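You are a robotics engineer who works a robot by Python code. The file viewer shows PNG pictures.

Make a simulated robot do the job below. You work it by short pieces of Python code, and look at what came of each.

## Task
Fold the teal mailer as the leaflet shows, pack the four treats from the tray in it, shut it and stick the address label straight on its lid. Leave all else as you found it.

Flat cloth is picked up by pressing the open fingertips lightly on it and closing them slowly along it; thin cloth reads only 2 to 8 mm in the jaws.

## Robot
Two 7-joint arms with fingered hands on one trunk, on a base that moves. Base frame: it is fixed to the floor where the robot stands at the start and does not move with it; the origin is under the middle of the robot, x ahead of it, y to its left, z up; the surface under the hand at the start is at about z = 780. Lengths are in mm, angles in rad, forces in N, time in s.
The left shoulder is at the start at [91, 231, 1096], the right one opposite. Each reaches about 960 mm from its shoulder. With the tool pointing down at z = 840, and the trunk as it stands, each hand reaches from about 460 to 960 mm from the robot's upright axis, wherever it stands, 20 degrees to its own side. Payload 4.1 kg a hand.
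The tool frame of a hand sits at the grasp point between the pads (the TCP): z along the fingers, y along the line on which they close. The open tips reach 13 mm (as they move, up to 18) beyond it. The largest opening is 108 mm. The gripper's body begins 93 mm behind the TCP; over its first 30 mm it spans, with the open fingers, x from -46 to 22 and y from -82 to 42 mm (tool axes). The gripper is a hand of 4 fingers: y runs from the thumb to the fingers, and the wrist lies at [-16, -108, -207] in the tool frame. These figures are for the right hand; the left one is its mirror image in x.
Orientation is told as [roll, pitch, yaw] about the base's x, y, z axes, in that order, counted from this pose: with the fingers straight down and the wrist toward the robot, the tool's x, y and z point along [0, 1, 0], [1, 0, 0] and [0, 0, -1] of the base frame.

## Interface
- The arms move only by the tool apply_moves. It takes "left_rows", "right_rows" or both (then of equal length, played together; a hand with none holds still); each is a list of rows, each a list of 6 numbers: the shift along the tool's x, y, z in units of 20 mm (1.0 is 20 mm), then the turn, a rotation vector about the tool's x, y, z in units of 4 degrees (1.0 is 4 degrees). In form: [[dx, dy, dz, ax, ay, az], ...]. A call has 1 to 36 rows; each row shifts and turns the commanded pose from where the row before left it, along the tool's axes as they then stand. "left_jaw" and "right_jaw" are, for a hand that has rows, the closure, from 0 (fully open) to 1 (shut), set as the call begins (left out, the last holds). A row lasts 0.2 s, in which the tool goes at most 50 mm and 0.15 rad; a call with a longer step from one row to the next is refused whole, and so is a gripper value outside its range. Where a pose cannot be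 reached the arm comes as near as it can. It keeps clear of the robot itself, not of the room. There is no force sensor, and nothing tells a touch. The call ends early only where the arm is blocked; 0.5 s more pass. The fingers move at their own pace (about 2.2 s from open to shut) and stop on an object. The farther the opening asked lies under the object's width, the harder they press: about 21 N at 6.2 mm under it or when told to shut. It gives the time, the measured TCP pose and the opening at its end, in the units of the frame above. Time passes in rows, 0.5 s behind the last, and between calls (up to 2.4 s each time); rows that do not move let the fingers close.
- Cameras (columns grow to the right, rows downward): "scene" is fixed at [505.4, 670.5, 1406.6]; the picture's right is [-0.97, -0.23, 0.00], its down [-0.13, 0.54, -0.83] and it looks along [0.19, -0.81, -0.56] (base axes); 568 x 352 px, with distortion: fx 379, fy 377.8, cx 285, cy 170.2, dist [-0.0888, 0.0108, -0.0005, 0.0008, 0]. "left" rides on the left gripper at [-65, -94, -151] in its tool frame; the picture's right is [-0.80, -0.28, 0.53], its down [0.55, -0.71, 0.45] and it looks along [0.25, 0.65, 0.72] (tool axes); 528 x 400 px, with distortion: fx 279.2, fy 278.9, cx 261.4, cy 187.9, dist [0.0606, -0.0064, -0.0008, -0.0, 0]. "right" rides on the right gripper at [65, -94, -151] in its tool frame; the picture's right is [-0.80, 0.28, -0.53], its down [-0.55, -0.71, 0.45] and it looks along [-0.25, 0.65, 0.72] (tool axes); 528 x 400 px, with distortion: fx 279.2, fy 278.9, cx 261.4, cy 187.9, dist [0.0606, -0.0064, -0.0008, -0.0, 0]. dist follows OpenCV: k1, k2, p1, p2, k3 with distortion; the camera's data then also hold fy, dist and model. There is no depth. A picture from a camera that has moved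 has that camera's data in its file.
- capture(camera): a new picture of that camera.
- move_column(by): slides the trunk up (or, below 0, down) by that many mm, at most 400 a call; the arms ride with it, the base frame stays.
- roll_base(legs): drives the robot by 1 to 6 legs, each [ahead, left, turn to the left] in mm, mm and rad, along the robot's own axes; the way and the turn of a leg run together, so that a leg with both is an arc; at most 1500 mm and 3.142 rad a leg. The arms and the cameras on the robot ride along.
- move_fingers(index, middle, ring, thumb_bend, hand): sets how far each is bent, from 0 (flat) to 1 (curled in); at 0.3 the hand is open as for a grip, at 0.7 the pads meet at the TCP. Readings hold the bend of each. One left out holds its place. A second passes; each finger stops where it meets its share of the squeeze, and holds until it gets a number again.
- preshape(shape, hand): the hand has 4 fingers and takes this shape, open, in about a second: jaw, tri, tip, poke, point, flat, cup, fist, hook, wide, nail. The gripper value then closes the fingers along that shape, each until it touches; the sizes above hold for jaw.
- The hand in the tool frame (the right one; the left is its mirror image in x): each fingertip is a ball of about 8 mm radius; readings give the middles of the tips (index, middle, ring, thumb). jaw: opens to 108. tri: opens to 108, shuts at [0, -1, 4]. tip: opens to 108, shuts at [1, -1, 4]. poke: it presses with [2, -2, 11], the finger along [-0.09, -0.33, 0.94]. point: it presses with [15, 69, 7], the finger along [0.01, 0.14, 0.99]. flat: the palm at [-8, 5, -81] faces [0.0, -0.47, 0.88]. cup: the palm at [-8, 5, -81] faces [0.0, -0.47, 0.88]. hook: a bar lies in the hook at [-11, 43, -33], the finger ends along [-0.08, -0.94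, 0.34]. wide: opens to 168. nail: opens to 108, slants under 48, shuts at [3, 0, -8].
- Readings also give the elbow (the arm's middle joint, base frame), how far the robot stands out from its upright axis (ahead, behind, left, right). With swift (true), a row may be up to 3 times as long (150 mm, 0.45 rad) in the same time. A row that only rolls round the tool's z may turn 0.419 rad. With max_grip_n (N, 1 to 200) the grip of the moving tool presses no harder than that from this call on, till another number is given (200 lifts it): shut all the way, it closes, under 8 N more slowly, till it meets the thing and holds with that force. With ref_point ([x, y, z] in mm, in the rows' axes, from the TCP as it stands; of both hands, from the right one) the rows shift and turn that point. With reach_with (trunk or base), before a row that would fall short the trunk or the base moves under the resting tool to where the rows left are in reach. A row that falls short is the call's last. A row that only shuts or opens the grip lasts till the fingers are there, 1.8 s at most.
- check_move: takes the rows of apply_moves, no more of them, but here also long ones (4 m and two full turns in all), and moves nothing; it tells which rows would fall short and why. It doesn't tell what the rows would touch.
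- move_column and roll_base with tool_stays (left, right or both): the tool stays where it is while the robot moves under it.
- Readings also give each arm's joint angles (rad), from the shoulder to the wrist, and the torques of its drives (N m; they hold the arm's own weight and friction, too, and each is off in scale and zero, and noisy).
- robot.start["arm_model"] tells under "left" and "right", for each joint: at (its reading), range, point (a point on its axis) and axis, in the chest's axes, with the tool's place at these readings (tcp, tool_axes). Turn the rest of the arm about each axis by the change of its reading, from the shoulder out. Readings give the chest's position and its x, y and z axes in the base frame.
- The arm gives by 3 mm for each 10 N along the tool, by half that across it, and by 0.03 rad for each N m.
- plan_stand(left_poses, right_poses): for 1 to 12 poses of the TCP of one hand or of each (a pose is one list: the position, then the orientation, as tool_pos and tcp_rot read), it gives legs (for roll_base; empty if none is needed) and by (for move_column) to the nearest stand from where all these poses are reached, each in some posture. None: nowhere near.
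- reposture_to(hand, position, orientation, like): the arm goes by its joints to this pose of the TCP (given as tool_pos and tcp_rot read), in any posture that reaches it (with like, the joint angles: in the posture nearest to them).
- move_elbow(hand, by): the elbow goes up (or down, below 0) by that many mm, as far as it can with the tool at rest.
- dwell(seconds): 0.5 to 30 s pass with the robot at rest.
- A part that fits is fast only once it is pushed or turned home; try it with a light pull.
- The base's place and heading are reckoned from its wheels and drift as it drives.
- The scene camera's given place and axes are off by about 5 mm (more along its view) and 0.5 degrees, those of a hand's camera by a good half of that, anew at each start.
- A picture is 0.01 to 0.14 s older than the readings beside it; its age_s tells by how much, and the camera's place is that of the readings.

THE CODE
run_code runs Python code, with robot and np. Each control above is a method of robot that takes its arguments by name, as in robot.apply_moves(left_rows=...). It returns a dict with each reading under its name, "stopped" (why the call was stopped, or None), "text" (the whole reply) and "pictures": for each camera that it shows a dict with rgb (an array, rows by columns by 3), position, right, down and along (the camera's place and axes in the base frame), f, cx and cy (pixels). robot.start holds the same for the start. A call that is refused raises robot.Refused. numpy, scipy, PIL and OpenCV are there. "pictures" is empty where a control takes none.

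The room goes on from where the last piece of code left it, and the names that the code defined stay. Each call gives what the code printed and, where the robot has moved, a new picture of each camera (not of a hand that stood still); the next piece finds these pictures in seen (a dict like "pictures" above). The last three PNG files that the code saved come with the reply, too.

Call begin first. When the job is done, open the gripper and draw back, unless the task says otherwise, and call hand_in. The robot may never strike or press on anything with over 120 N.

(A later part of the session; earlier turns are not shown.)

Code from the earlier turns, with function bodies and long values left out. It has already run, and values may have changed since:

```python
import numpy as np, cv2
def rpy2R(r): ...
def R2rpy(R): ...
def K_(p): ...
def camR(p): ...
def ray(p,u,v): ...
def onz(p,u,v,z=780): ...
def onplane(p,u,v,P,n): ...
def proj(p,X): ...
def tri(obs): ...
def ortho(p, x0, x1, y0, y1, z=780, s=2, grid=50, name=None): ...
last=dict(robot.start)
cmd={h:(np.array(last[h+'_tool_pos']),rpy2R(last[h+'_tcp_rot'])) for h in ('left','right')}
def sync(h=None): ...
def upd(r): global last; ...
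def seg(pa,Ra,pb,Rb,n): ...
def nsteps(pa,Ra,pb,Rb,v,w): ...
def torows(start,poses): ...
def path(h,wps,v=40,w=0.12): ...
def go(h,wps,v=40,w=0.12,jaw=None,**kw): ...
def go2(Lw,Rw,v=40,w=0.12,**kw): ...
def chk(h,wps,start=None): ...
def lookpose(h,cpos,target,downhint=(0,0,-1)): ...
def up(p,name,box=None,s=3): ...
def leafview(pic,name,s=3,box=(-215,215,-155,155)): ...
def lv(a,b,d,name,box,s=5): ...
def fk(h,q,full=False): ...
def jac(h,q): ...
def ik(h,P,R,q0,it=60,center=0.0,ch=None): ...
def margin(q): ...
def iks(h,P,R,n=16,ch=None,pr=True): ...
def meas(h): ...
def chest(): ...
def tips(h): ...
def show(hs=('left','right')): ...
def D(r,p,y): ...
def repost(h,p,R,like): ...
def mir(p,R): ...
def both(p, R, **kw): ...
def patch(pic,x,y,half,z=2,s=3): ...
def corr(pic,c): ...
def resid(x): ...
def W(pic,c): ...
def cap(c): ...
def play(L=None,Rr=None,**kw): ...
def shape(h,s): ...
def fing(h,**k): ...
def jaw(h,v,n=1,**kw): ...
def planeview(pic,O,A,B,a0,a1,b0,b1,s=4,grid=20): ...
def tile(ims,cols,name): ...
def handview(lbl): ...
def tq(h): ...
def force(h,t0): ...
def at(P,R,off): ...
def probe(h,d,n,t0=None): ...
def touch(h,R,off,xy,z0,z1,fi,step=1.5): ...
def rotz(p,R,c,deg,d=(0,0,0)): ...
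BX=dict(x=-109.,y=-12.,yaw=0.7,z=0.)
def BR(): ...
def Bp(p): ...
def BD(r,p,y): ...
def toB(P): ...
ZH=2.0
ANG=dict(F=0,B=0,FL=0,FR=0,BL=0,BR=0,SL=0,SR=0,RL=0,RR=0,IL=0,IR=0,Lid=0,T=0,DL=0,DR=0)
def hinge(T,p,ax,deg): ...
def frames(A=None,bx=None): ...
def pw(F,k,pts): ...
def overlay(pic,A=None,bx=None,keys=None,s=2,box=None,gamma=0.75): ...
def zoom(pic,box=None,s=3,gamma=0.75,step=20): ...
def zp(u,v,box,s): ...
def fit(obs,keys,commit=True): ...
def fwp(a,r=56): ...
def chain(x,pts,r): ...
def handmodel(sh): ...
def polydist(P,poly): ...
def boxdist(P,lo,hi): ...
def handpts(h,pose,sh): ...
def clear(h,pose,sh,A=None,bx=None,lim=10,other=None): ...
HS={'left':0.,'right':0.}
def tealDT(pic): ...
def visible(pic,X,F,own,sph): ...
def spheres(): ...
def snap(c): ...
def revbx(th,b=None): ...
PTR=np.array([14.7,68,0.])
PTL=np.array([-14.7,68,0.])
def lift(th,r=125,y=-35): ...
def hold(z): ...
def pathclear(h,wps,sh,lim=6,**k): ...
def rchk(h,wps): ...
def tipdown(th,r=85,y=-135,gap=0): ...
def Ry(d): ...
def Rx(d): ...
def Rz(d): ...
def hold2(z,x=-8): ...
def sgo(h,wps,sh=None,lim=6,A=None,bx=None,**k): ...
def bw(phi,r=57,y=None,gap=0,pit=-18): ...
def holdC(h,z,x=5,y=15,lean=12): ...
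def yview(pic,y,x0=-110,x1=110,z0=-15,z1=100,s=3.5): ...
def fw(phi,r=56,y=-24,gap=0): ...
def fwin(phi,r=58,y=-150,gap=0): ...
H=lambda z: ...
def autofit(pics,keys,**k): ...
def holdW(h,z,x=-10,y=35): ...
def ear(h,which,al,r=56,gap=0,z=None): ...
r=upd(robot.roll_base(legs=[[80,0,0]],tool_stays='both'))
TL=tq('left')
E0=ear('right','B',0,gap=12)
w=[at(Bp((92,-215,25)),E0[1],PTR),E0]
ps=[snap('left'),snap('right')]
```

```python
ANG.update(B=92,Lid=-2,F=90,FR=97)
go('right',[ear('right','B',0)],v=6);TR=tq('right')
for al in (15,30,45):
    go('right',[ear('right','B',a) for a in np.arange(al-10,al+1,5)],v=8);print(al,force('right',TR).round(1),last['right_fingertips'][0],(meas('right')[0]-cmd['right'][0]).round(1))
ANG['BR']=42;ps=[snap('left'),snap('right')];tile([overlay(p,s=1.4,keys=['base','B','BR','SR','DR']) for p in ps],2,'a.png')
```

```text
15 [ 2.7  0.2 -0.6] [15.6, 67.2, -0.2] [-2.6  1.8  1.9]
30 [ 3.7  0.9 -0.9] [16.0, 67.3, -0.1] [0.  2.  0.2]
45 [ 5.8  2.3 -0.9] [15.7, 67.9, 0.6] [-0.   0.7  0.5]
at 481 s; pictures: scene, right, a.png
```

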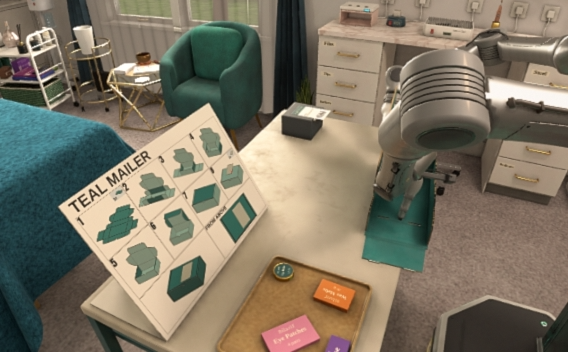

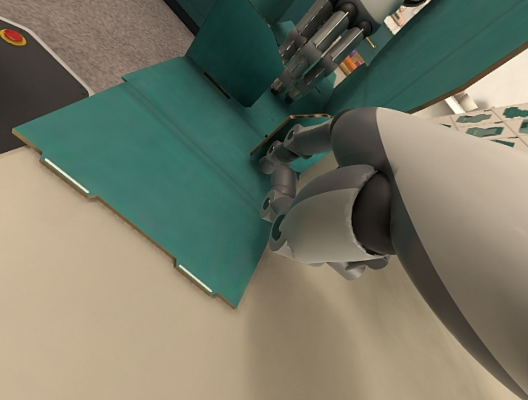

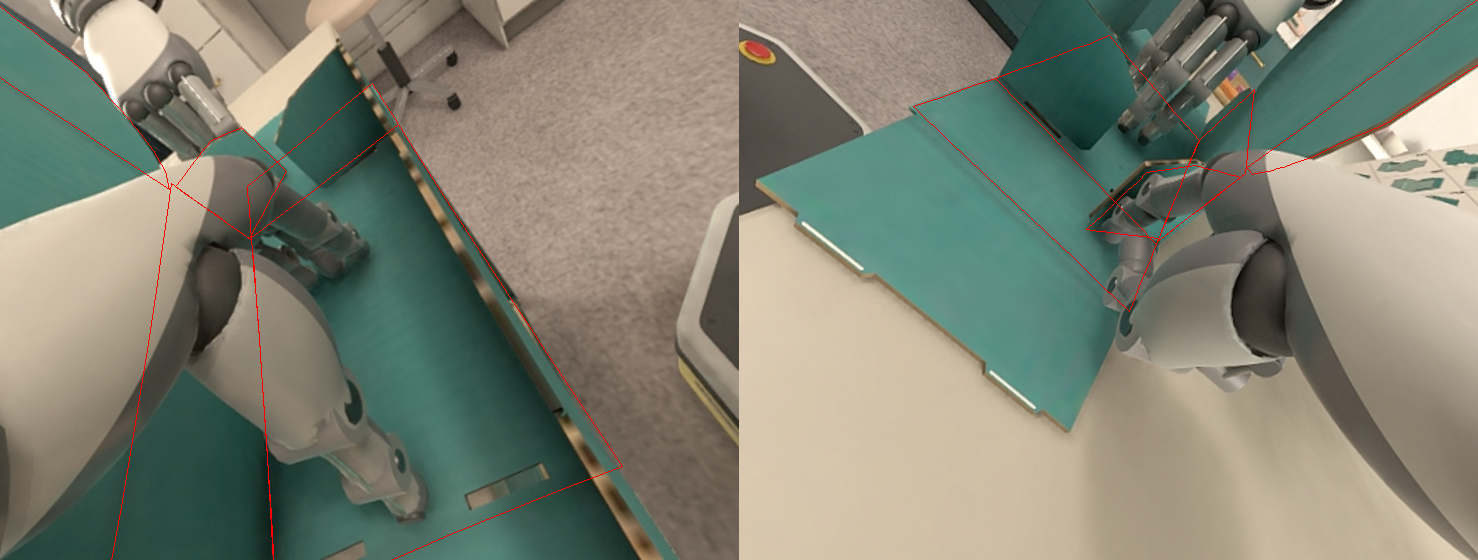

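```python
def ear(h,which,al,r=56,gap=0,z=None):
    s=-1 if h=='right' else 1;e=-1 if which=='F' else 1;a=np.radians(al)
    if which=='B': r=np.interp(al,[60,100],[r,r-4])
    if z is None: z=13 if which=='F' else np.interp(al,[0,60,100],[13,13,24])
    d=np.array([-e*np.sin(a),s*np.cos(a),0]);n=np.array([e*np.cos(a),s*np.sin(a),0])
    P=np.array([e*71.5,110*s,z])+r*d+(8.0+gap)*n
    if which=='F': yaw=np.interp(al,[0,135],[30,85]);pit=np.interp(al,[0,135],[-8,-5]);ln=0
    else: yaw=np.interp(al,[0,60,135],[108,95,78]);pit=np.interp(al,[0,60,135],[-10,-8,-5]);ln=np.interp(al,[0,30,70,135],[-5,0,12,20])
    return at(Bp(P),BR()@Ry(-ln)@D(0,pit,-s*yaw),PTR if h=='right' else PTL)
for al in (70,90,100,110,120,137): print(al,clear('right',ear('right','B',al),'point',{'BR':al},lim=8,other=(meas('left'),0.)))
go('right',[ear('right','B',a) for a in list(np.arange(50,136,5))+[137]],v=8)
ANG['BR']=133;ps=[snap('left'),snap('right')];ims=[overlay(p,s=1.2,keys=['base','B','BR','FR']) for p in ps]
go('right',[ear('right','B',a) for a in np.arange(130,74,-5)],v=8)
p,R=cmd['right'];go('right',[(p+[-15,-45,25],R),at(Bp((-20,-200,130)),BD(0,5,80),PTR)],v=20)
ANG['BR']=95;ps=[snap('left'),snap('right')];autofit(ps,['x','y','yaw','B','Lid','F','FR','BR'],nst=3);ims+=[overlay(p,s=1.2) for p in ps]
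tile(ims,2,'a.png')
```

```text
70 index/BR:-1 index/SR:4 index/table:8
90 index/BR:-2
100 index/BR:-2
110 index/BR:-2
120 index/BR:-2 index/FR:7
137 index/BR:-2 ring/BR:7 ring/B:8
{'x': -147.5, 'y': -18.1, 'yaw': 3.9, 'B': 86.3, 'Lid': -1.7, 'F': 89.6, 'FR': 99.9, 'BR': 78.5} n 438 inl 0.66
at 490 s; pictures: scene, right, left, a.png
```

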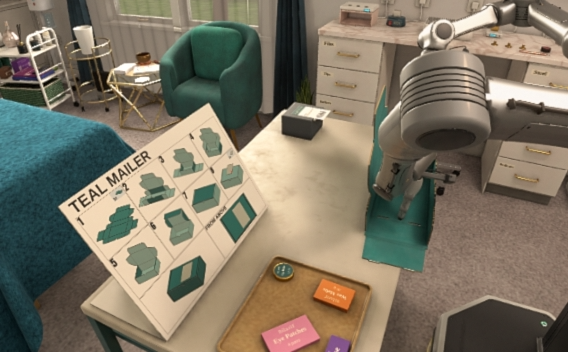

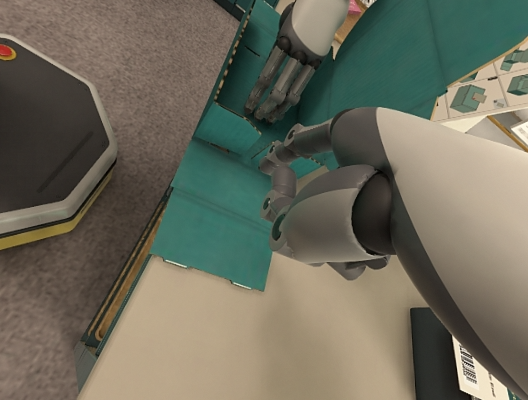

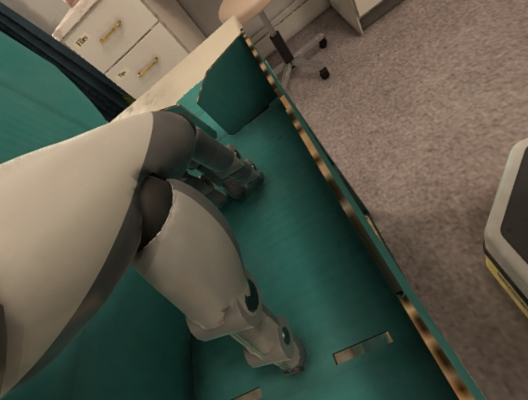

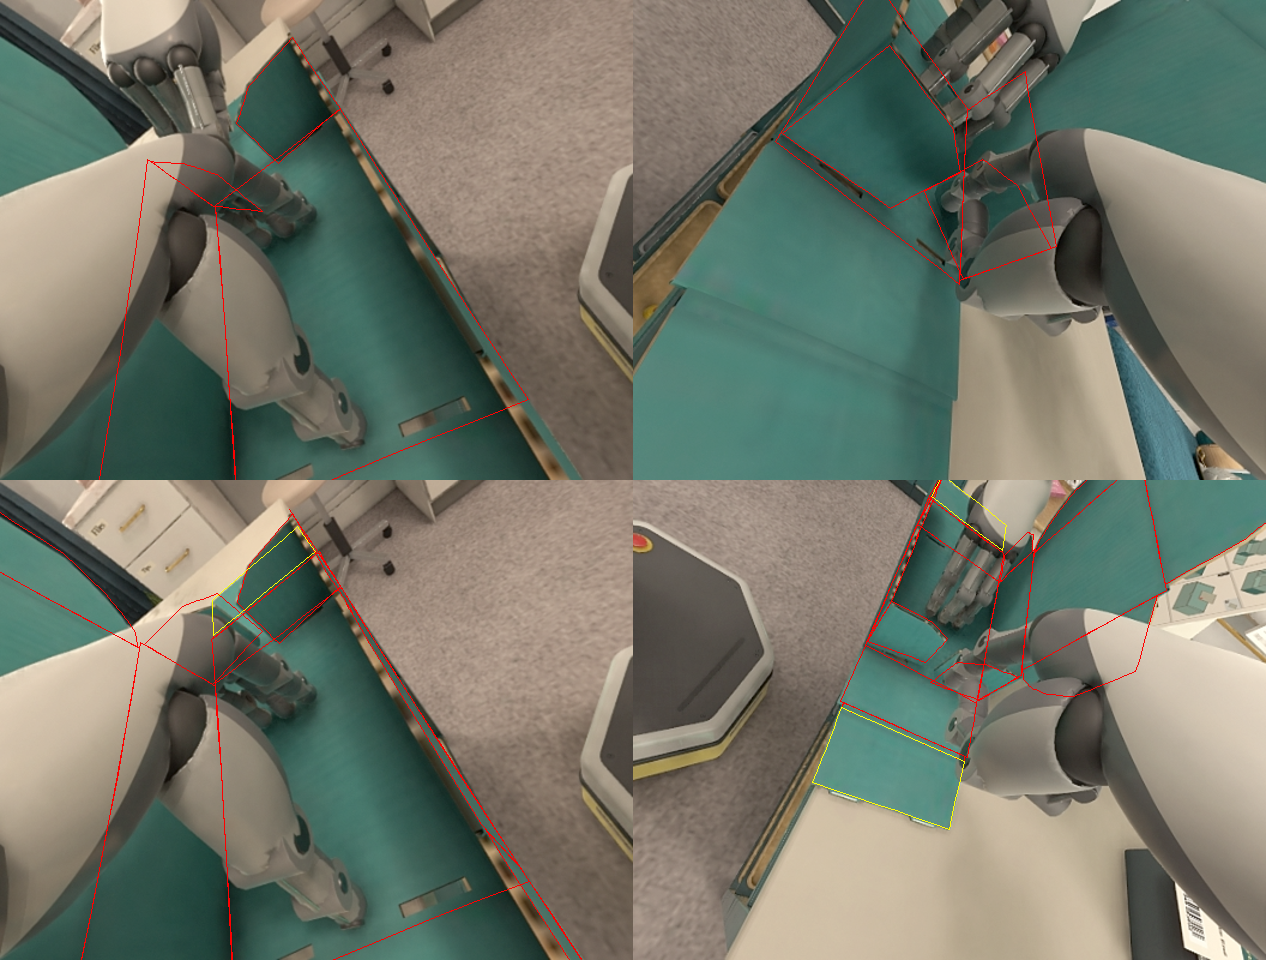

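```python
ANG['BR']=97
go('left',[holdW('left',30)],v=6);sgo('left',[(Bp((-15,45,110)),None),(Bp((-30,230,150)),BD(0,-5,-80))])
shape('left','point');shape('right','jaw');upd(robot.dwell(seconds=1.5));HS.update(left='point',right=0.);print(last['left_fingertips'],last['right_fingertips'])
ps=[snap('left'),snap('right'),snap('scene')];autofit(ps,['x','y','yaw','B','Lid','F','FR','BR'],nst=3,spread=dict(BR=4,FR=4))
tile([overlay(p,s=1.4) for p in ps[:2]],2,'a.png');show()
print(clear('right',holdW('right',15),0.,lim=15))
```

```text
left steps 23 []
every row is in reach
[[-14.9, 68.0, 0.2], [11.5, -6.7, -60.9], [27.1, -9.9, -67.8], [-10.4, 34.5, -29.3]] [[8.7, 61.4, 3.7], [-9.5, 62.1, 4.0], [-26.7, 62.1, 0.1], [-7.3, -60.7, 2.1]]
{'x': -147.1, 'y': -19.0, 'yaw': 4.1, 'B': 85.0, 'Lid': 0.7, 'F': 88.2, 'FR': 95.6, 'BR': 67.8} n 1184 inl 0.65
left pos [-194.6  211.7  149.6] rpy [  0.2  -5.2 -76.2] err [-1.7  2.4 -0.4] [-0.2 -0.2 -0. ] w 0.0 elb [-398.  566.  507.] q [ 1.76  1.57 -2.23  2.21 -0.69  0.38  1.91]
right pos [-144.4 -286.   135.6] rpy [-0.1  5.2 84.3] err [ 0.5  1.5 -0.3] [-0.2 -0.1  0.1] w 102.5 elb [-388. -588.  422.] q [ 1.16  1.5  -1.38  1.89 -1.02  0.92  2.06]
t 497.8 stopped None
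thumb/FR:-2 thumb/base:0 index/base:1 middle/base:1 thumb/table:3 index/table:4 middle/table:4 ring/base:5 ring/table:8 thumb/SR:11
at 498 s; pictures: scene, left, a.png
```

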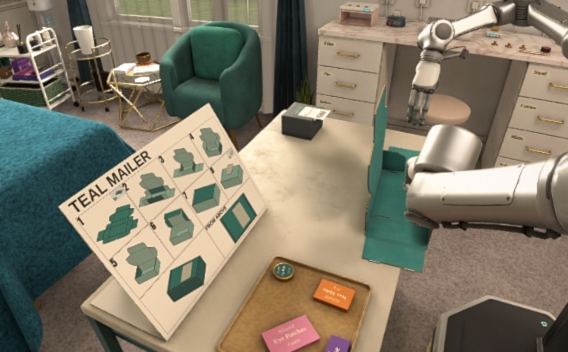

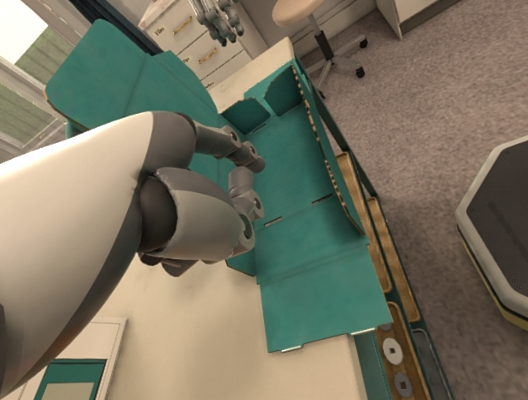

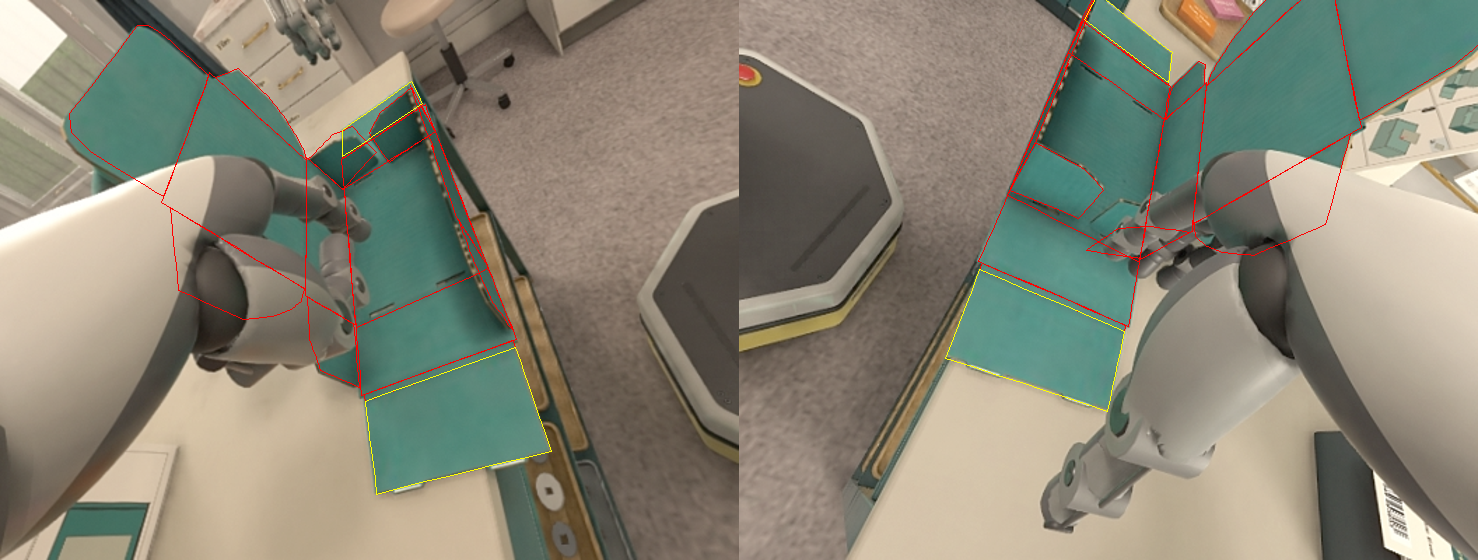

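```python
ANG['BR']=93;HS['right']=0.2
H=lambda z:holdW('right',z,x=-10,y=30)
sgo('right',[(Bp((-12,-120,140)),H(0)[1]),H(115),H(24)],jaw=0.2);TR=tq('right');go('right',[H(7)],v=4);print(force('right',TR),toB(tips('right')).round(1))
w=[ear('left','F',0,gap=15,z=110),ear('left','F',0,gap=10)]
sgo('left',w,v=25);rchk('left',[ear('left','F',a) for a in (0,45,90,135)])
TL=tq('left')
for al in (10,25,40):
    go('left',[ear('left','F',a) for a in np.arange(al-10,al+1,5)],v=8);print(al,force('left',TL).round(1),last['left_fingertips'][0])
ANG['FL']=38;ps=[snap('left'),snap('right')];tile([overlay(p,s=1.4,keys=['base','F','FL','SL']) for p in ps],2,'a.png')
```

```text
right steps 29 []
every row is in reach
[-0.54229084  0.79682377 17.72805124] [[-17.1  22.7  11.4]
 [  2.3  22.8  11.3]
 [ 18.6  24.1  15.5]
 [ -4.3 -79.6  12.1]]
left steps 20 []
left hand would fall short: row 4, 5, 6, 7 (row 4: joint 4, 7 at its end (1 is at the shoulder); short by 24.0 mm and 0.157 rad; the last pose is in reach with the trunk moved by 50.0 mm; with reach_with the robot looks for a place from which the rows are in reach)
Traceback (most recent call last):
  File "code89", line 6, in <module>
    sgo('left',w,v=25);rchk('left',[ear('left','F',a) for a in (0,45,90,135)])
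    ~~~^^^^^^^^^^^^^^^
  File "code61", line 4, in sgo
    if not rchk(h,wps): raise RuntimeError('not in reach')
                        ^^^^^^^^^^^^^^^^^^^^^^^^^^^^^^^^^^
RuntimeError: not in reach
at 502 s; pictures: scene, right
```

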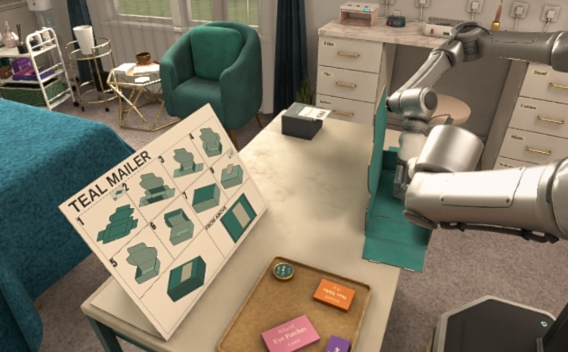

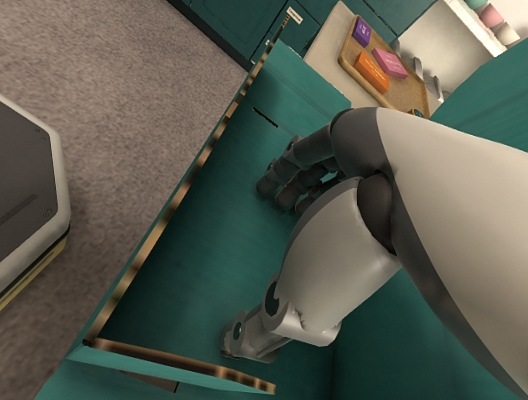

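```python
def earFL(al,gap=0,z=13):
    a=np.radians(al);P=np.array([-71.5,110,z])+56*np.array([np.sin(a),np.cos(a),0])+(8+gap)*np.array([-np.cos(a),np.sin(a),0])
    return at(Bp(P),BD(0,np.interp(al,[0,135],[-8,-5]),-np.interp(al,[0,135],[60,85])),PTL)
for al in (0,15,30,60,90,135): print(al,clear('left',earFL(al),'point',{'FL':al},lim=8,other=(meas('right'),0.2)))
w=[earFL(0,gap=15,z=100),earFL(0,gap=10)]
sgo('left',w,v=25);rchk('left',[earFL(a) for a in (0,45,90,135)])
TL=tq('left')
for al in (10,25,40):
    go('left',[earFL(a) for a in np.arange(al-10,al+1,5)],v=8);print(al,force('left',TL).round(1),last['left_fingertips'][0])
ANG['FL']=38;ps=[snap('left'),snap('right')];tile([overlay(p,s=1.4,keys=['base','F','FL','SL']) for p in ps],2,'a.png')
```

```text
0 index/FL:-2 index/SL:4
15 index/FL:-2 index/SL:2
30 index/FL:-2 index/SL:2
60 index/FL:-2 index/SL:2 index/table:5
90 index/FL:-2 index/SL:2 index/base:2 index/table:5
135 index/FL:-1 index/base:2 index/table:5
left steps 17 []
every row is in reach
every row is in reach
10 [-1.1 -2.5 -2.6] [-15.4, 67.4, 0.6]
25 [-3.5 -2.7 -4.6] [-14.8, 66.2, 0.5]
40 [-4.9  0.2 -4.7] [-15.2, 67.1, 0.4]
at 511 s; pictures: scene, left, a.png
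```

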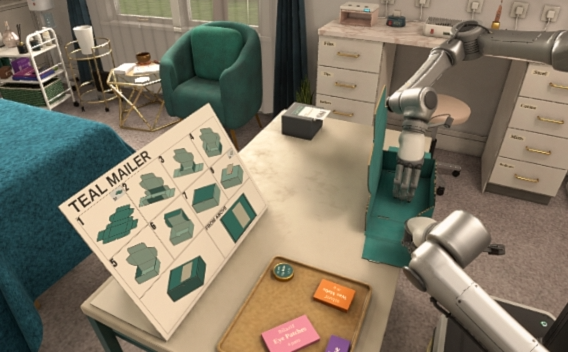

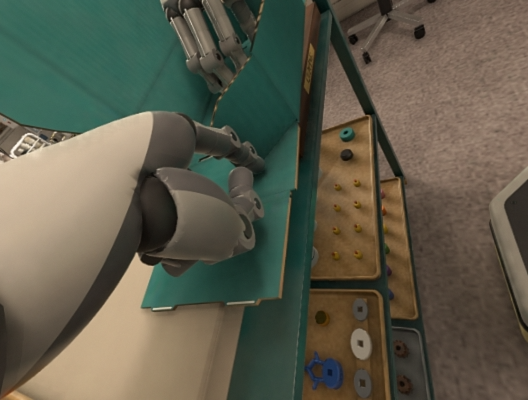

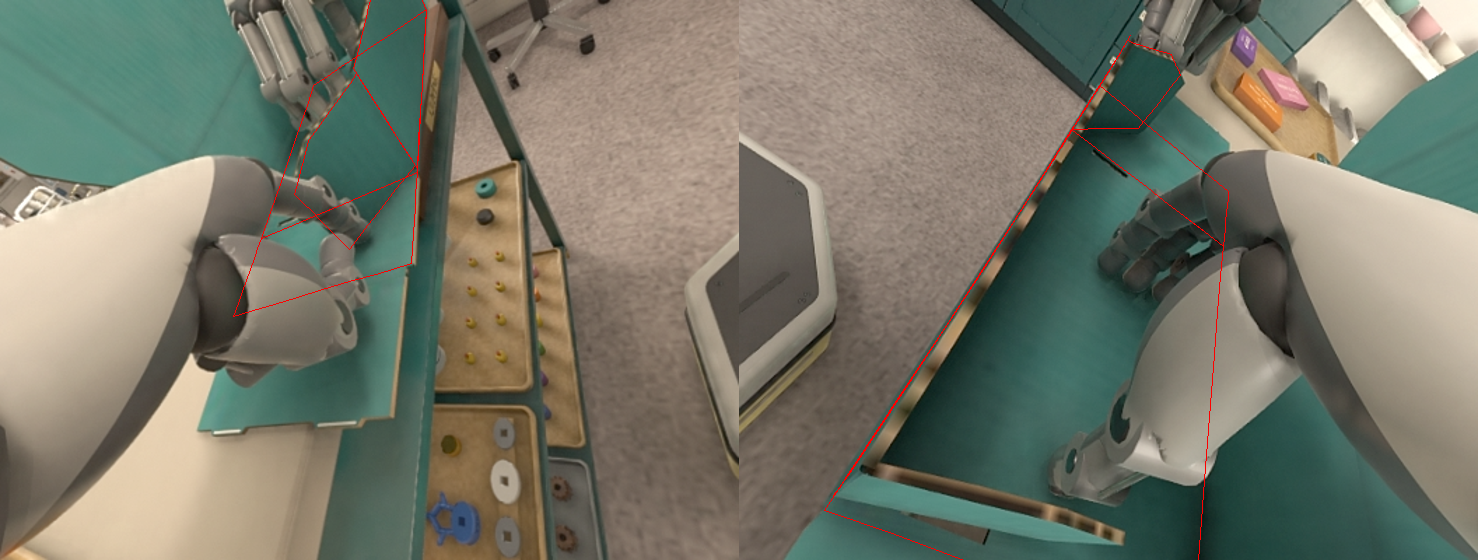

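```python
go('left',[earFL(a) for a in np.arange(45,136,5)],v=8)
ANG['FL']=133;ims=[overlay(snap('right'),s=1.2,keys=['base','F','FL'])]
go('left',[earFL(a) for a in np.arange(130,69,-5)],v=8)
ANG['FL']=96;ims+=[overlay(snap('right'),s=1.2,keys=['base','F','FL'])]
E0=ear('left','B',0,gap=12)
w=[at(Bp((0,215,35)),BD(0,-8,-85),PTL),at(Bp((92,215,25)),E0[1],PTL),E0]
sgo('left',w,v=20);rchk('left',[ear('left','B',a) for a in (0,45,90,135)])
go('left',[ear('left','B',a) for a in np.arange(0,46,5)],v=8)
ANG['BL']=42;ims+=[overlay(snap(h),s=1.2,keys=['base','B','BL','FL']) for h in ('left','right')]
tile(ims,2,'a.png')
```

```text
left steps 23 [(0, 'index/SL:4'), (17, 'thumb/tray:5'), (22, 'index/table:5')]
every row is in reach
every row is in reach
at 524 s; pictures: scene, left, a.png
```

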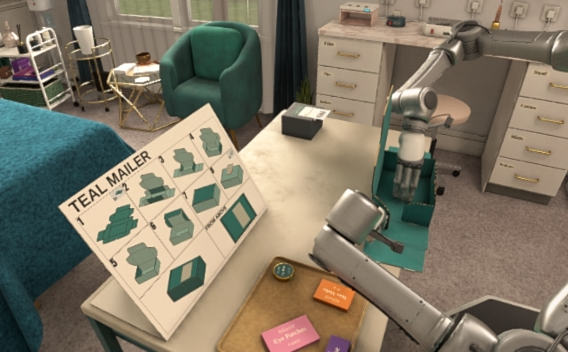

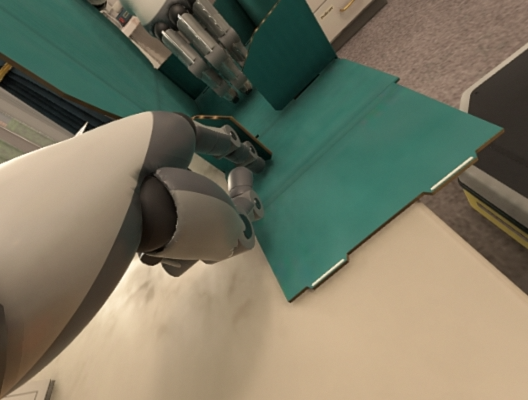

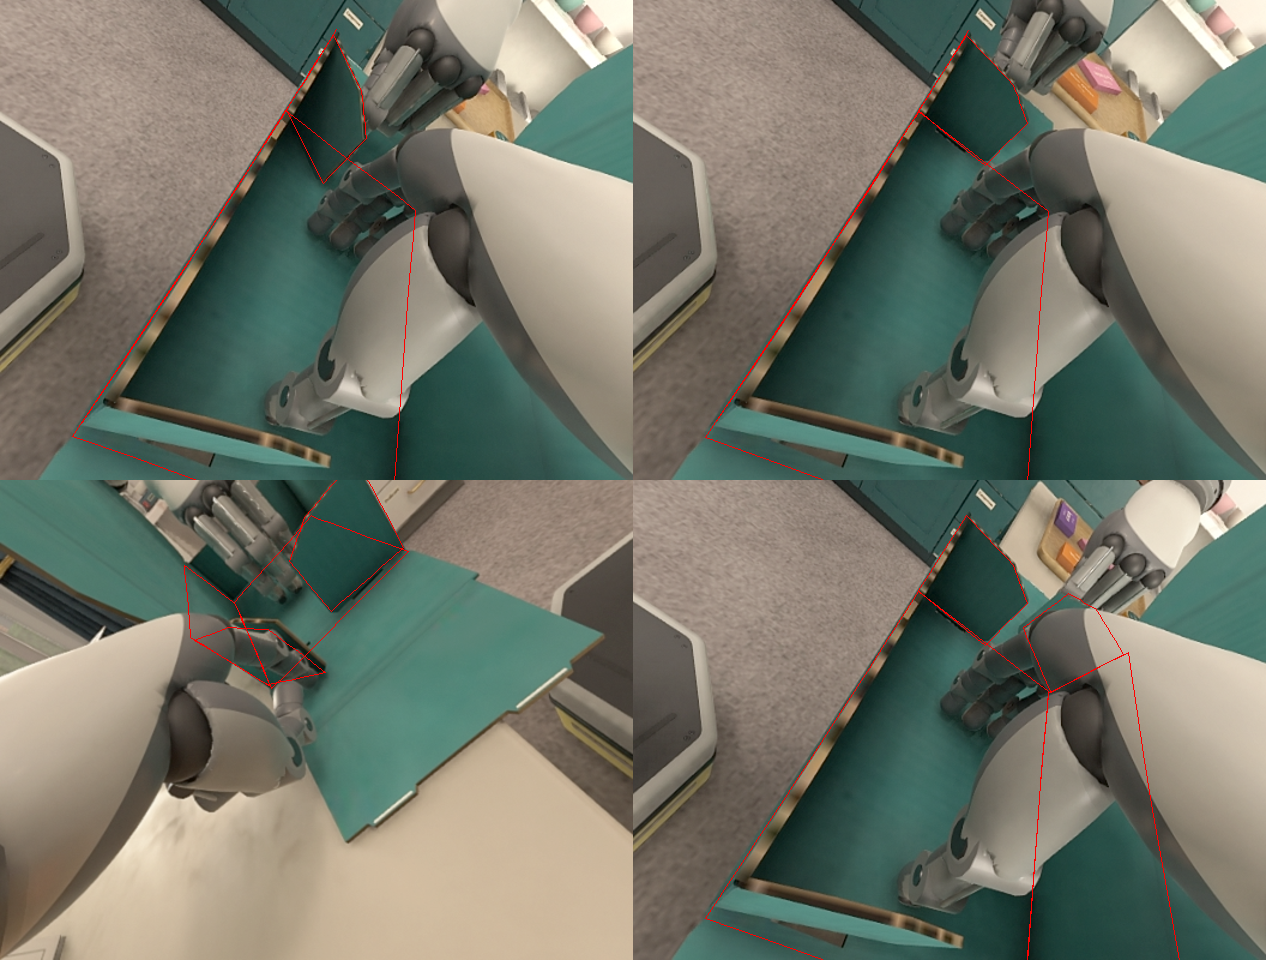

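```python
go('left',[ear('left','B',a) for a in list(np.arange(50,136,5))+[138]],v=8)
go('left',[ear('left','B',a) for a in np.arange(130,74,-5)],v=8);show(['left'])
p,R=cmd['left'];sgo('left',[(p+[-15,45,25],R),at(Bp((10,175,130)),BD(0,15,-85),PTL)],v=20,A=dict(BL=95))
ANG['BL']=95;ps=[snap('left'),snap('right')];tile([overlay(p,s=1.4) for p in ps],2,'a.png')
```

```text
left pos [-122.7  183.4   12.5] rpy [ 13.   -7.  -89.2] err [-0.4  1.3  0.3] [-0.2 -0.3 -0. ] w 0.0 elb [-423.  492.  119.] q [ 0.29  0.79 -0.3   1.82 -1.7   1.23  1.98]
t 531.5 stopped None
left steps 15 []
every row is in reach
at 534 s; pictures: scene, left, a.png
```

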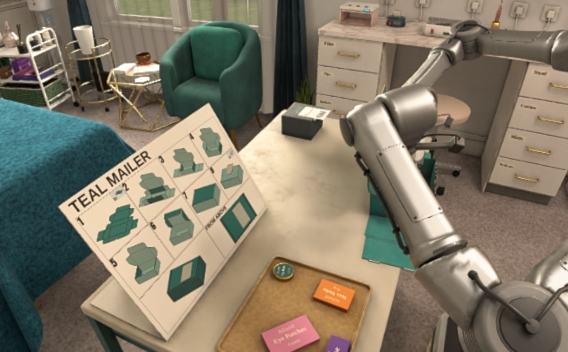

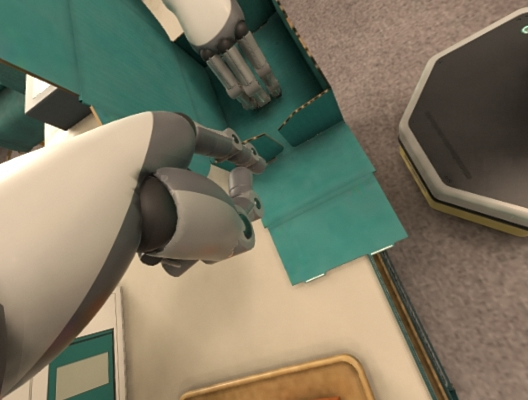

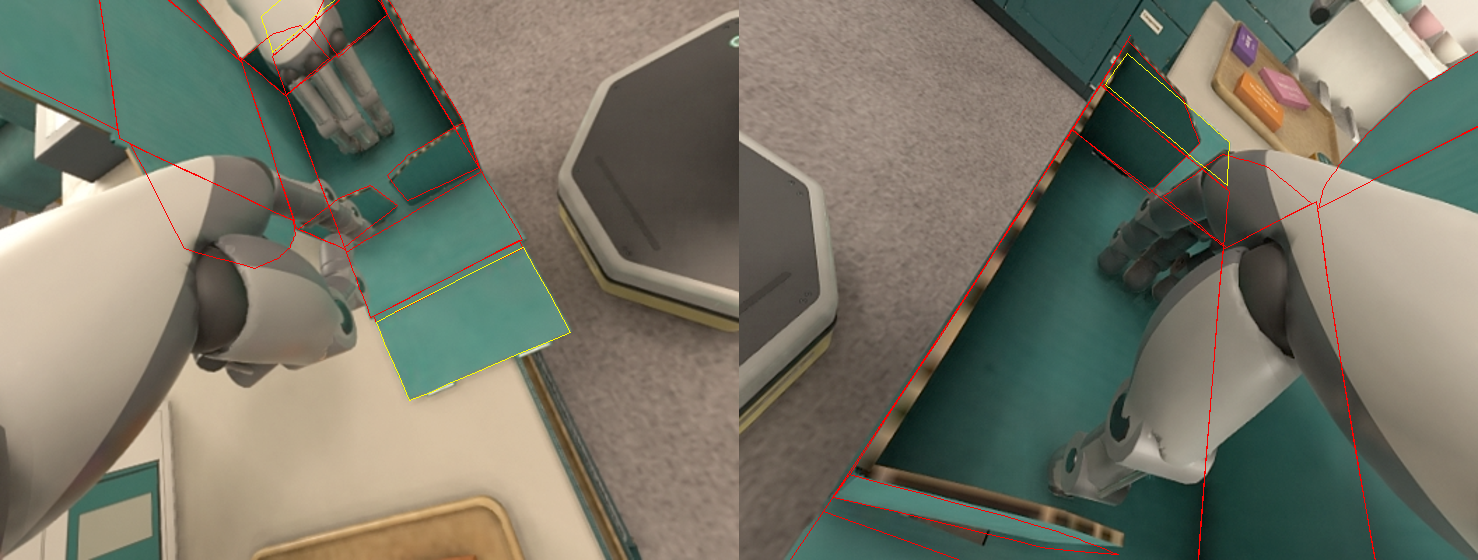

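```python
ps=[snap('left'),snap('right'),snap('scene')];autofit(ps,['x','y','yaw','B','Lid','F'],nst=2)
def slift(h,th,r=55,x=-55,gap=0):
    s=1 if h=='left' else -1;a=np.radians(th);o=8.5+gap
    P=np.array([x,s*(113.5+r*np.cos(a)+o*np.sin(a)),ZH+r*np.sin(a)-o*np.cos(a)])
    return at(Bp(P),BD(0,np.interp(th,[0,30,90],[-62,-55,-30]),-s*np.interp(th,[0,30,90],[35,35,65])),PTL if h=='left' else PTR)
for th in (-10,0,15,30,45,60,75,90): print(th,clear('left',slift('left',th),'point',{'SL':max(th,0)},lim=9,other=(meas('right'),0.2)))
R_=slift('left',0)[1]
wl=[at(Bp((-60,200,110)),BD(0,-15,-70),PTL),at(Bp((-105,168,60)),BD(0,-45,-45),PTL),at(Bp((-100,168,-17)),R_,PTL),slift('left',0,gap=10)]
pathclear('left',wl,'point');rchk('left',wl+[slift('left',a) for a in (0,30,60,90)])
```

```text
{'x': -147.9, 'y': -17.9, 'yaw': 4.1, 'B': 84.7, 'Lid': -0.1, 'F': 91.3} n 591 inl 0.58
-10 index/SL:6 index/RL:7 index/IL:8
0 index/SL:-3 index/RL:-2 index/IL:0 ring/IL:4
15 index/SL:-1 index/RL:0 index/IL:2
30 index/SL:-1 index/RL:2 index/IL:4
45 index/SL:-1 index/RL:4 index/IL:6
60 index/SL:-1 index/RL:6 index/IL:9
75 index/SL:-1 index/RL:7
90 index/SL:-1 index/FL:4 index/RL:8
left steps 31 []
every row is in reach
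at 534 s; pictures: scene
```

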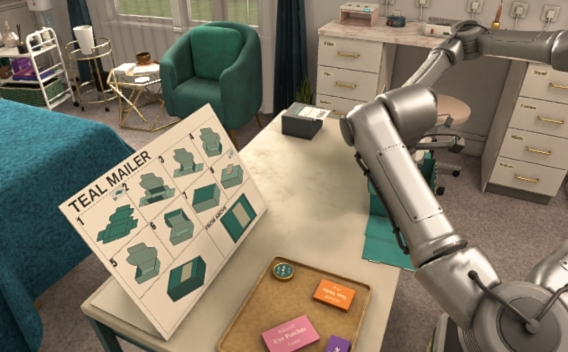

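```python
def fwinL(phi,gap=0,y=70,r=60):
    a=np.radians(phi);o=9+gap;P=np.array([-71.5-r*np.cos(a)+o*np.sin(a),y,ZH+r*np.sin(a)+o*np.cos(a)])
    return at(Bp(P),BD(0,12,-92),PTL)
sgo('left',[fwinL(92,gap=10,r=110),fwinL(92,gap=6)],v=20);go('left',[fwinL(90),fwinL(85.5)],v=3);go('left',[fwinL(92,gap=4),fwinL(92,gap=4,r=110)],v=15)
ANG['F']=87
sgo('left',wl[:-1],v=25);go('left',[wl[-1]],v=8);show(['left'])
go('left',[slift('left',a) for a in np.arange(0,46,5)],v=8)
ANG['SL']=43;ps=[snap('left'),snap('right')];tile([overlay(p,s=1.4) for p in ps],2,'a.png')
```

```text
left steps 15 [(14, 'index/F:6')]
every row is in reach
left steps 30 []
every row is in reach
left pos [-235.7  177.8  -77. ] rpy [  0.5 -62.  -31.2] err [-0.9  2.6 -0.5] [ 0.2 -0.1  0.2] w 0.0 elb [-743.  279.   32.] q [-0.56  0.15 -0.17  1.75 -0.7   0.72  0.73]
t 544.8 stopped None
at 548 s; pictures: scene, left, a.png
```

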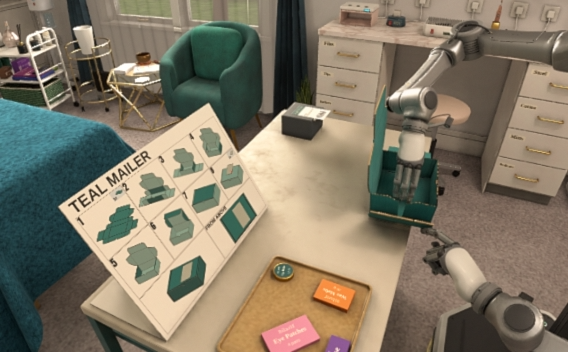

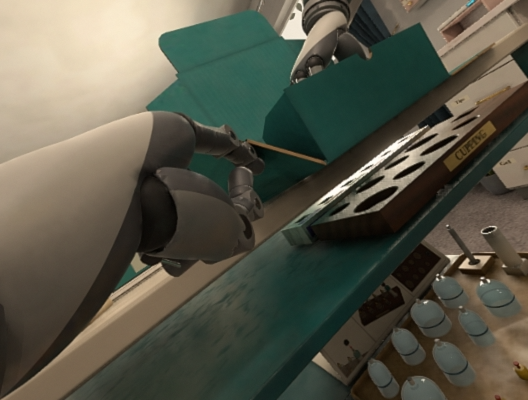

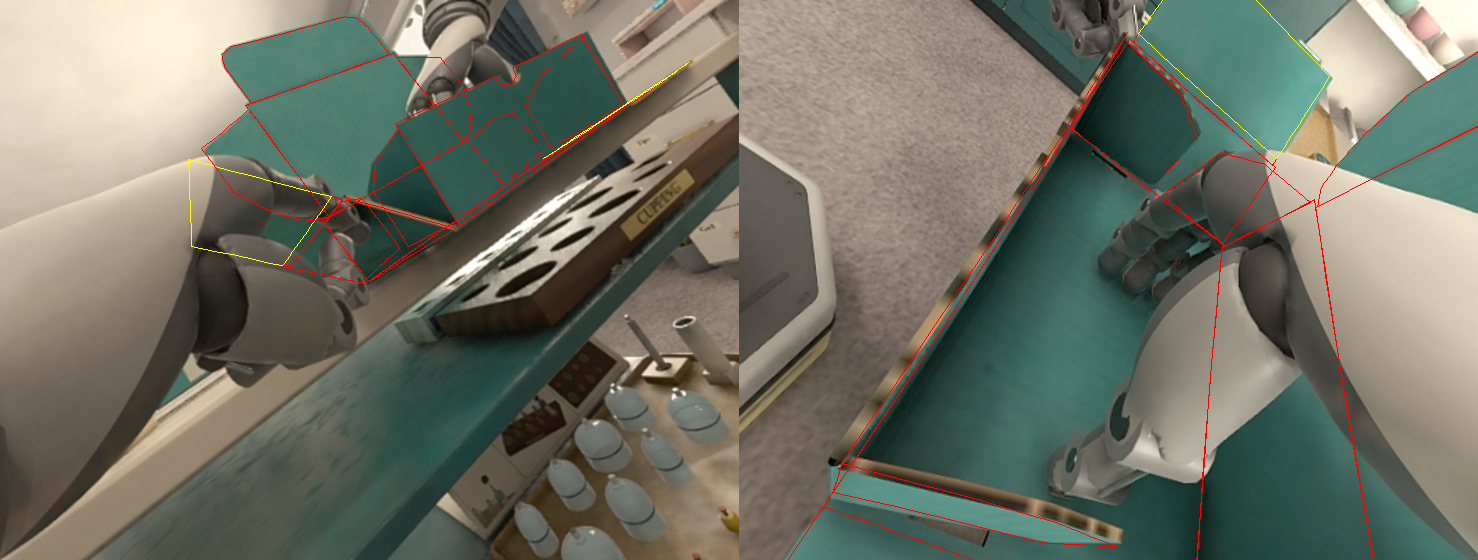

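```python
go('left',[slift('left',a) for a in list(np.arange(50,91,5))+[92]],v=8)
ANG['SL']=89;ps=[snap('left'),snap('right')];ims=[overlay(p,s=1.2) for p in ps]
go('left',[slift('left',a) for a in np.arange(85,39,-5)],v=8)
sgo('left',[at(Bp((-110,180,50)),BD(0,-45,-45),PTL),at(Bp((-100,230,150)),BD(0,-25,-70),PTL)],A=dict(SL=55))
ANG['SL']=54;ps=[snap('left'),snap('right'),snap('scene')];autofit(ps,['x','y','yaw','SL','F','B'],nst=3);ims+=[overlay(p,s=1.2) for p in ps[:2]]
tile(ims,2,'a.png')
```

```text
left steps 18 []
every row is in reach
{'x': -146.9, 'y': -17.4, 'yaw': 4.0, 'SL': 53.0, 'F': 86.7, 'B': 85.7} n 750 inl 0.76
at 554 s; pictures: scene, left, a.png
```

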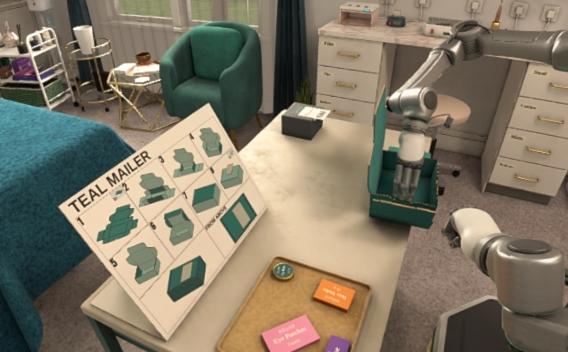

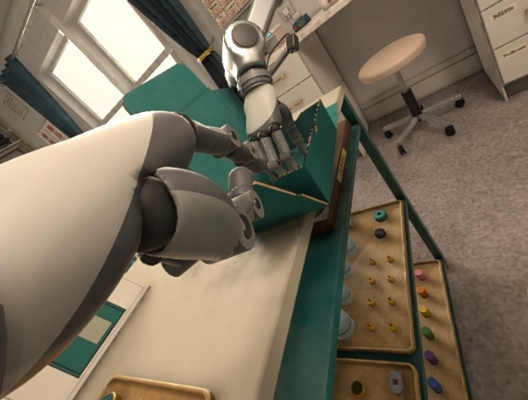

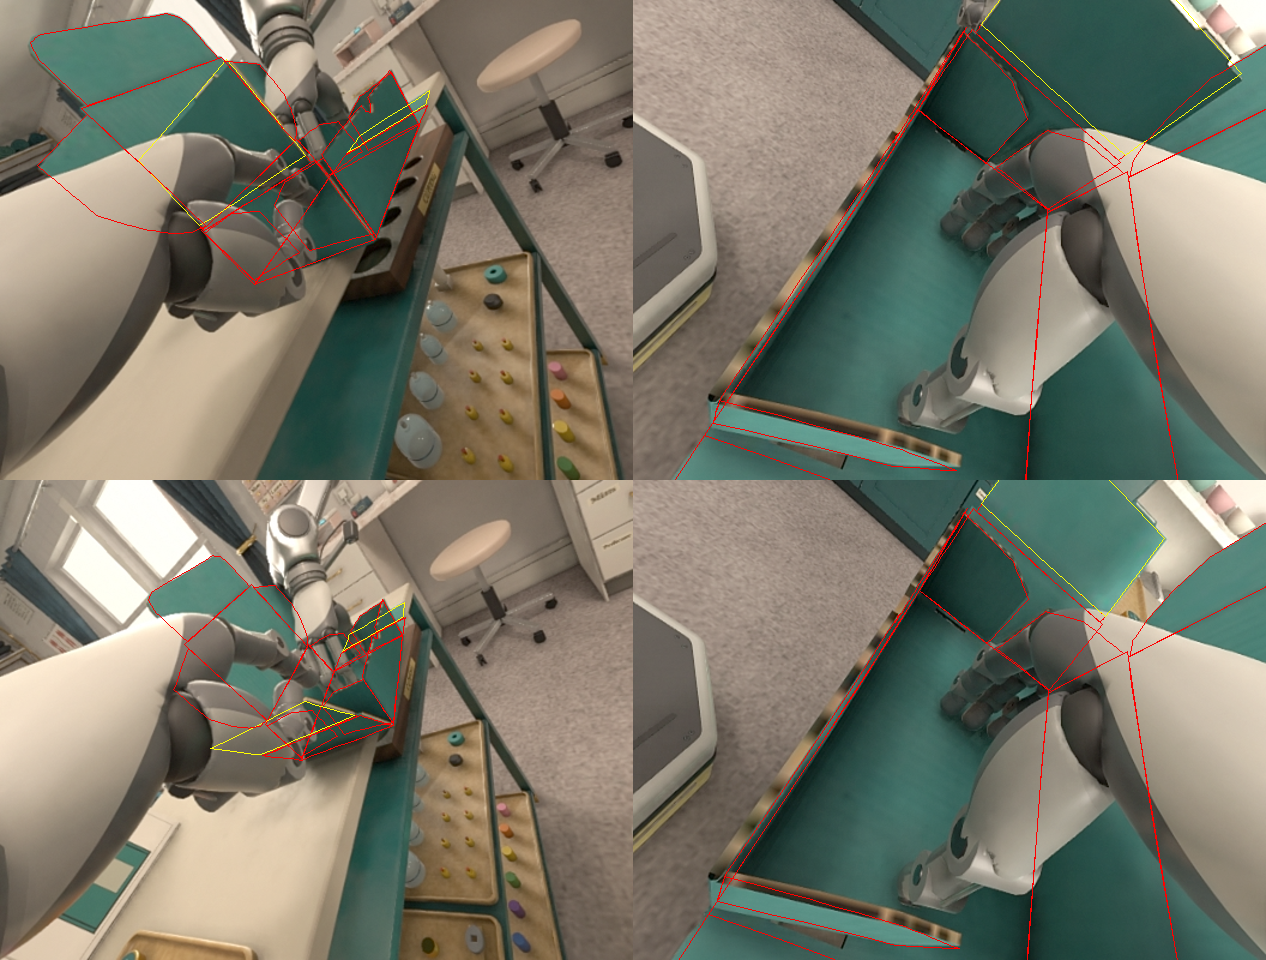

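```python
go('right',[H(30)],v=6);sgo('right',[H(120),(Bp((-20,-200,140)),BD(0,0,75))])
shape('right','point');shape('left','jaw');upd(robot.dwell(seconds=1.5));HS.update(right='point',left=0.);print(last['left_fingertips'],last['right_fingertips'])
S=at(Bp((82,-225,3.5)),BD(0,5,60),PTR)
sgo('right',[(S[0]+[0,0,80],S[1]),(S[0]+[0,0,10],S[1])]);TR=tq('right');go('right',[S],v=3);print(force('right',TR),tips('right')[0])
p,R=cmd['right'];go('right',[(p+[-10,-1,0],R),(p+[-34,-3,0],R)],v=5)
p,R=cmd['right'];go('right',[(p+[8,0,30],R),(p+[-50,-10,120],R)])
BX.update(x=-154,y=-15,yaw=0)
ps=[snap('left'),snap('right'),snap('scene')];autofit(ps,['x','y','yaw','B','F','SL'],nst=4)
tile([overlay(p,s=1.4) for p in ps[:2]],2,'a.png');show();print(Bp((-71.5,-168,0)))
```

```text
right steps 23 []
every row is in reach
[[-8.4, 61.3, 3.6], [8.6, 60.6, 4.4], [27.5, 61.5, 0.0], [7.2, -60.5, 2.7]] [[15.0, 68.1, 0.9], [-11.3, -7.8, -61.7], [-26.7, -10.5, -68.6], [10.8, 34.8, -28.7]]
right steps 17 [(16, 'index/table:5')]
every row is in reach
[-1.27506335 -0.88812075  5.43636671] [ -50.93075246 -234.81834497    4.14803236]
{'x': -156.7, 'y': -14.4, 'yaw': -0.6, 'B': 85.2, 'F': 88.2, 'SL': 51.8} n 1034 inl 0.68
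left pos [-274.2  265.7  119.7] rpy [  0.2 -25.  -65.9] err [ 1.7 -0.9 -1.6] [ 0.  -0.2  0. ] w 103.5 elb [-604.  617.  367.] q [-0.55  1.56 -0.1   2.28 -0.54  0.44  1.46]
right pos [-152.1 -315.   130.1] rpy [-0.2  5.1 64. ] err [-2.2  1.4  0.7] [-0.2 -0.2  0. ] w 103.9 elb [-426. -601.  442.] q [ 1.13  1.61 -1.4   1.97 -1.12  0.74  2.37]
t 568.9 stopped None
[-230.00440553 -181.61550005    0.        ]
at 569 s; pictures: scene, right, a.png
```

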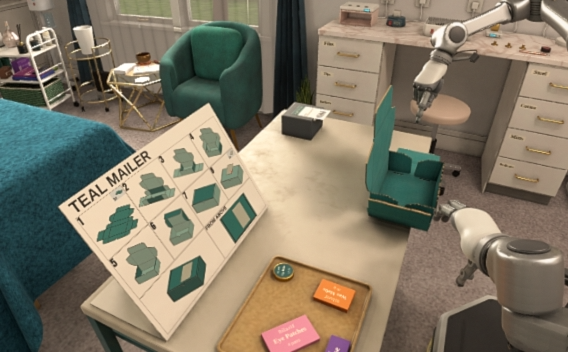

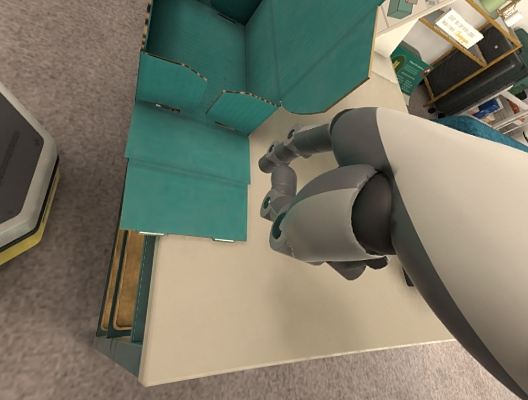

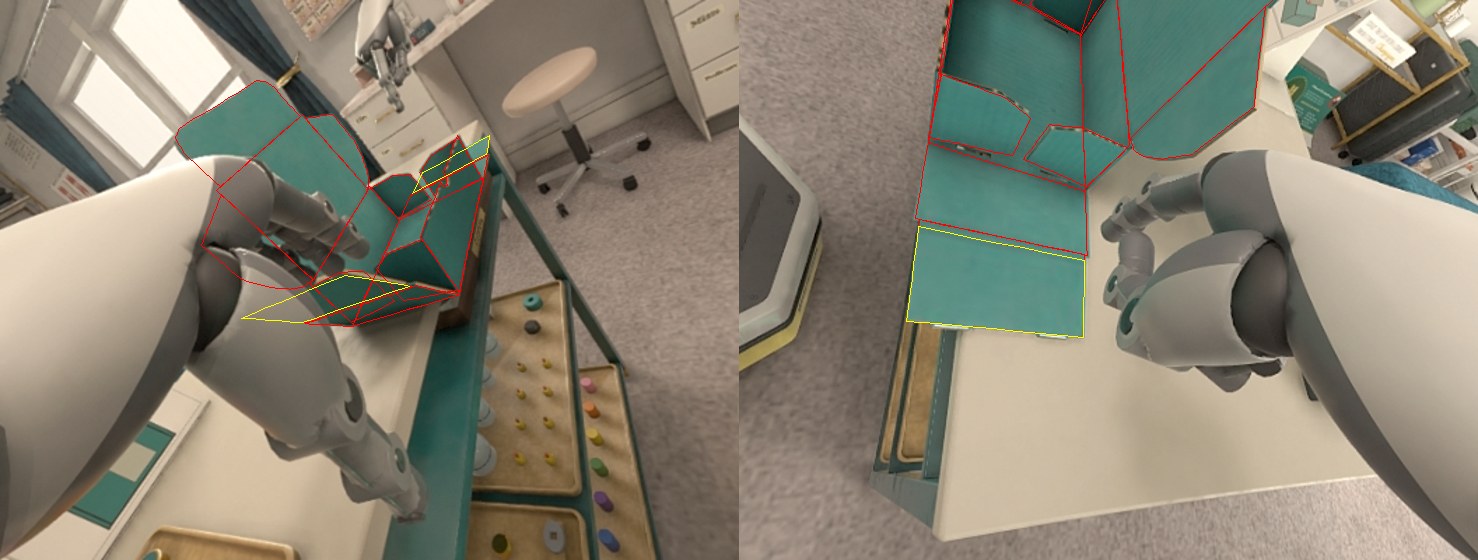

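```python
HS['left']=0.2
H=lambda z:holdW('left',z,x=-6,y=30)
sgo('left',[(Bp((-100,220,190)),BD(0,-10,-75)),(Bp((-12,120,165)),H(0)[1]),H(135),H(24)],jaw=0.2);TL=tq('left');go('left',[H(6.5)],v=4);print(force('left',TL),toB(tips('left')).round(1));show(['left'])
R_=slift('right',0)[1]
wr=[at(Bp((-60,-200,110)),BD(0,-15,70),PTR),at(Bp((-105,-168,60)),BD(0,-45,45),PTR),at(Bp((-100,-168,-17)),R_,PTR),slift('right',0,gap=10)]
pathclear('right',wr,'point');rchk('right',wr+[slift('right',a) for a in (0,30,60,90)])
```

```text
left steps 38 []
every row is in reach
[-0.16732281 -0.4536729  15.93228548] [[-13.1 -20.1  11.7]
 [  4.6 -18.5  13.9]
 [ 22.2 -19.5  16.6]
 [ -0.5  84.   13. ]]
left pos [-161.9   17.3   15.6] rpy [  0.4  -0.8 -89.7] err [0.5 1.7 9.1] [ 0.2 -0.4 -0. ] w 85.3 elb [-258.  441.  230.] q [ 0.89  0.79 -1.09  1.82 -1.68  0.94  2.61]
t 574.3 stopped None
right steps 30 []
every row is in reach
at 574 s; pictures: scene, left
```

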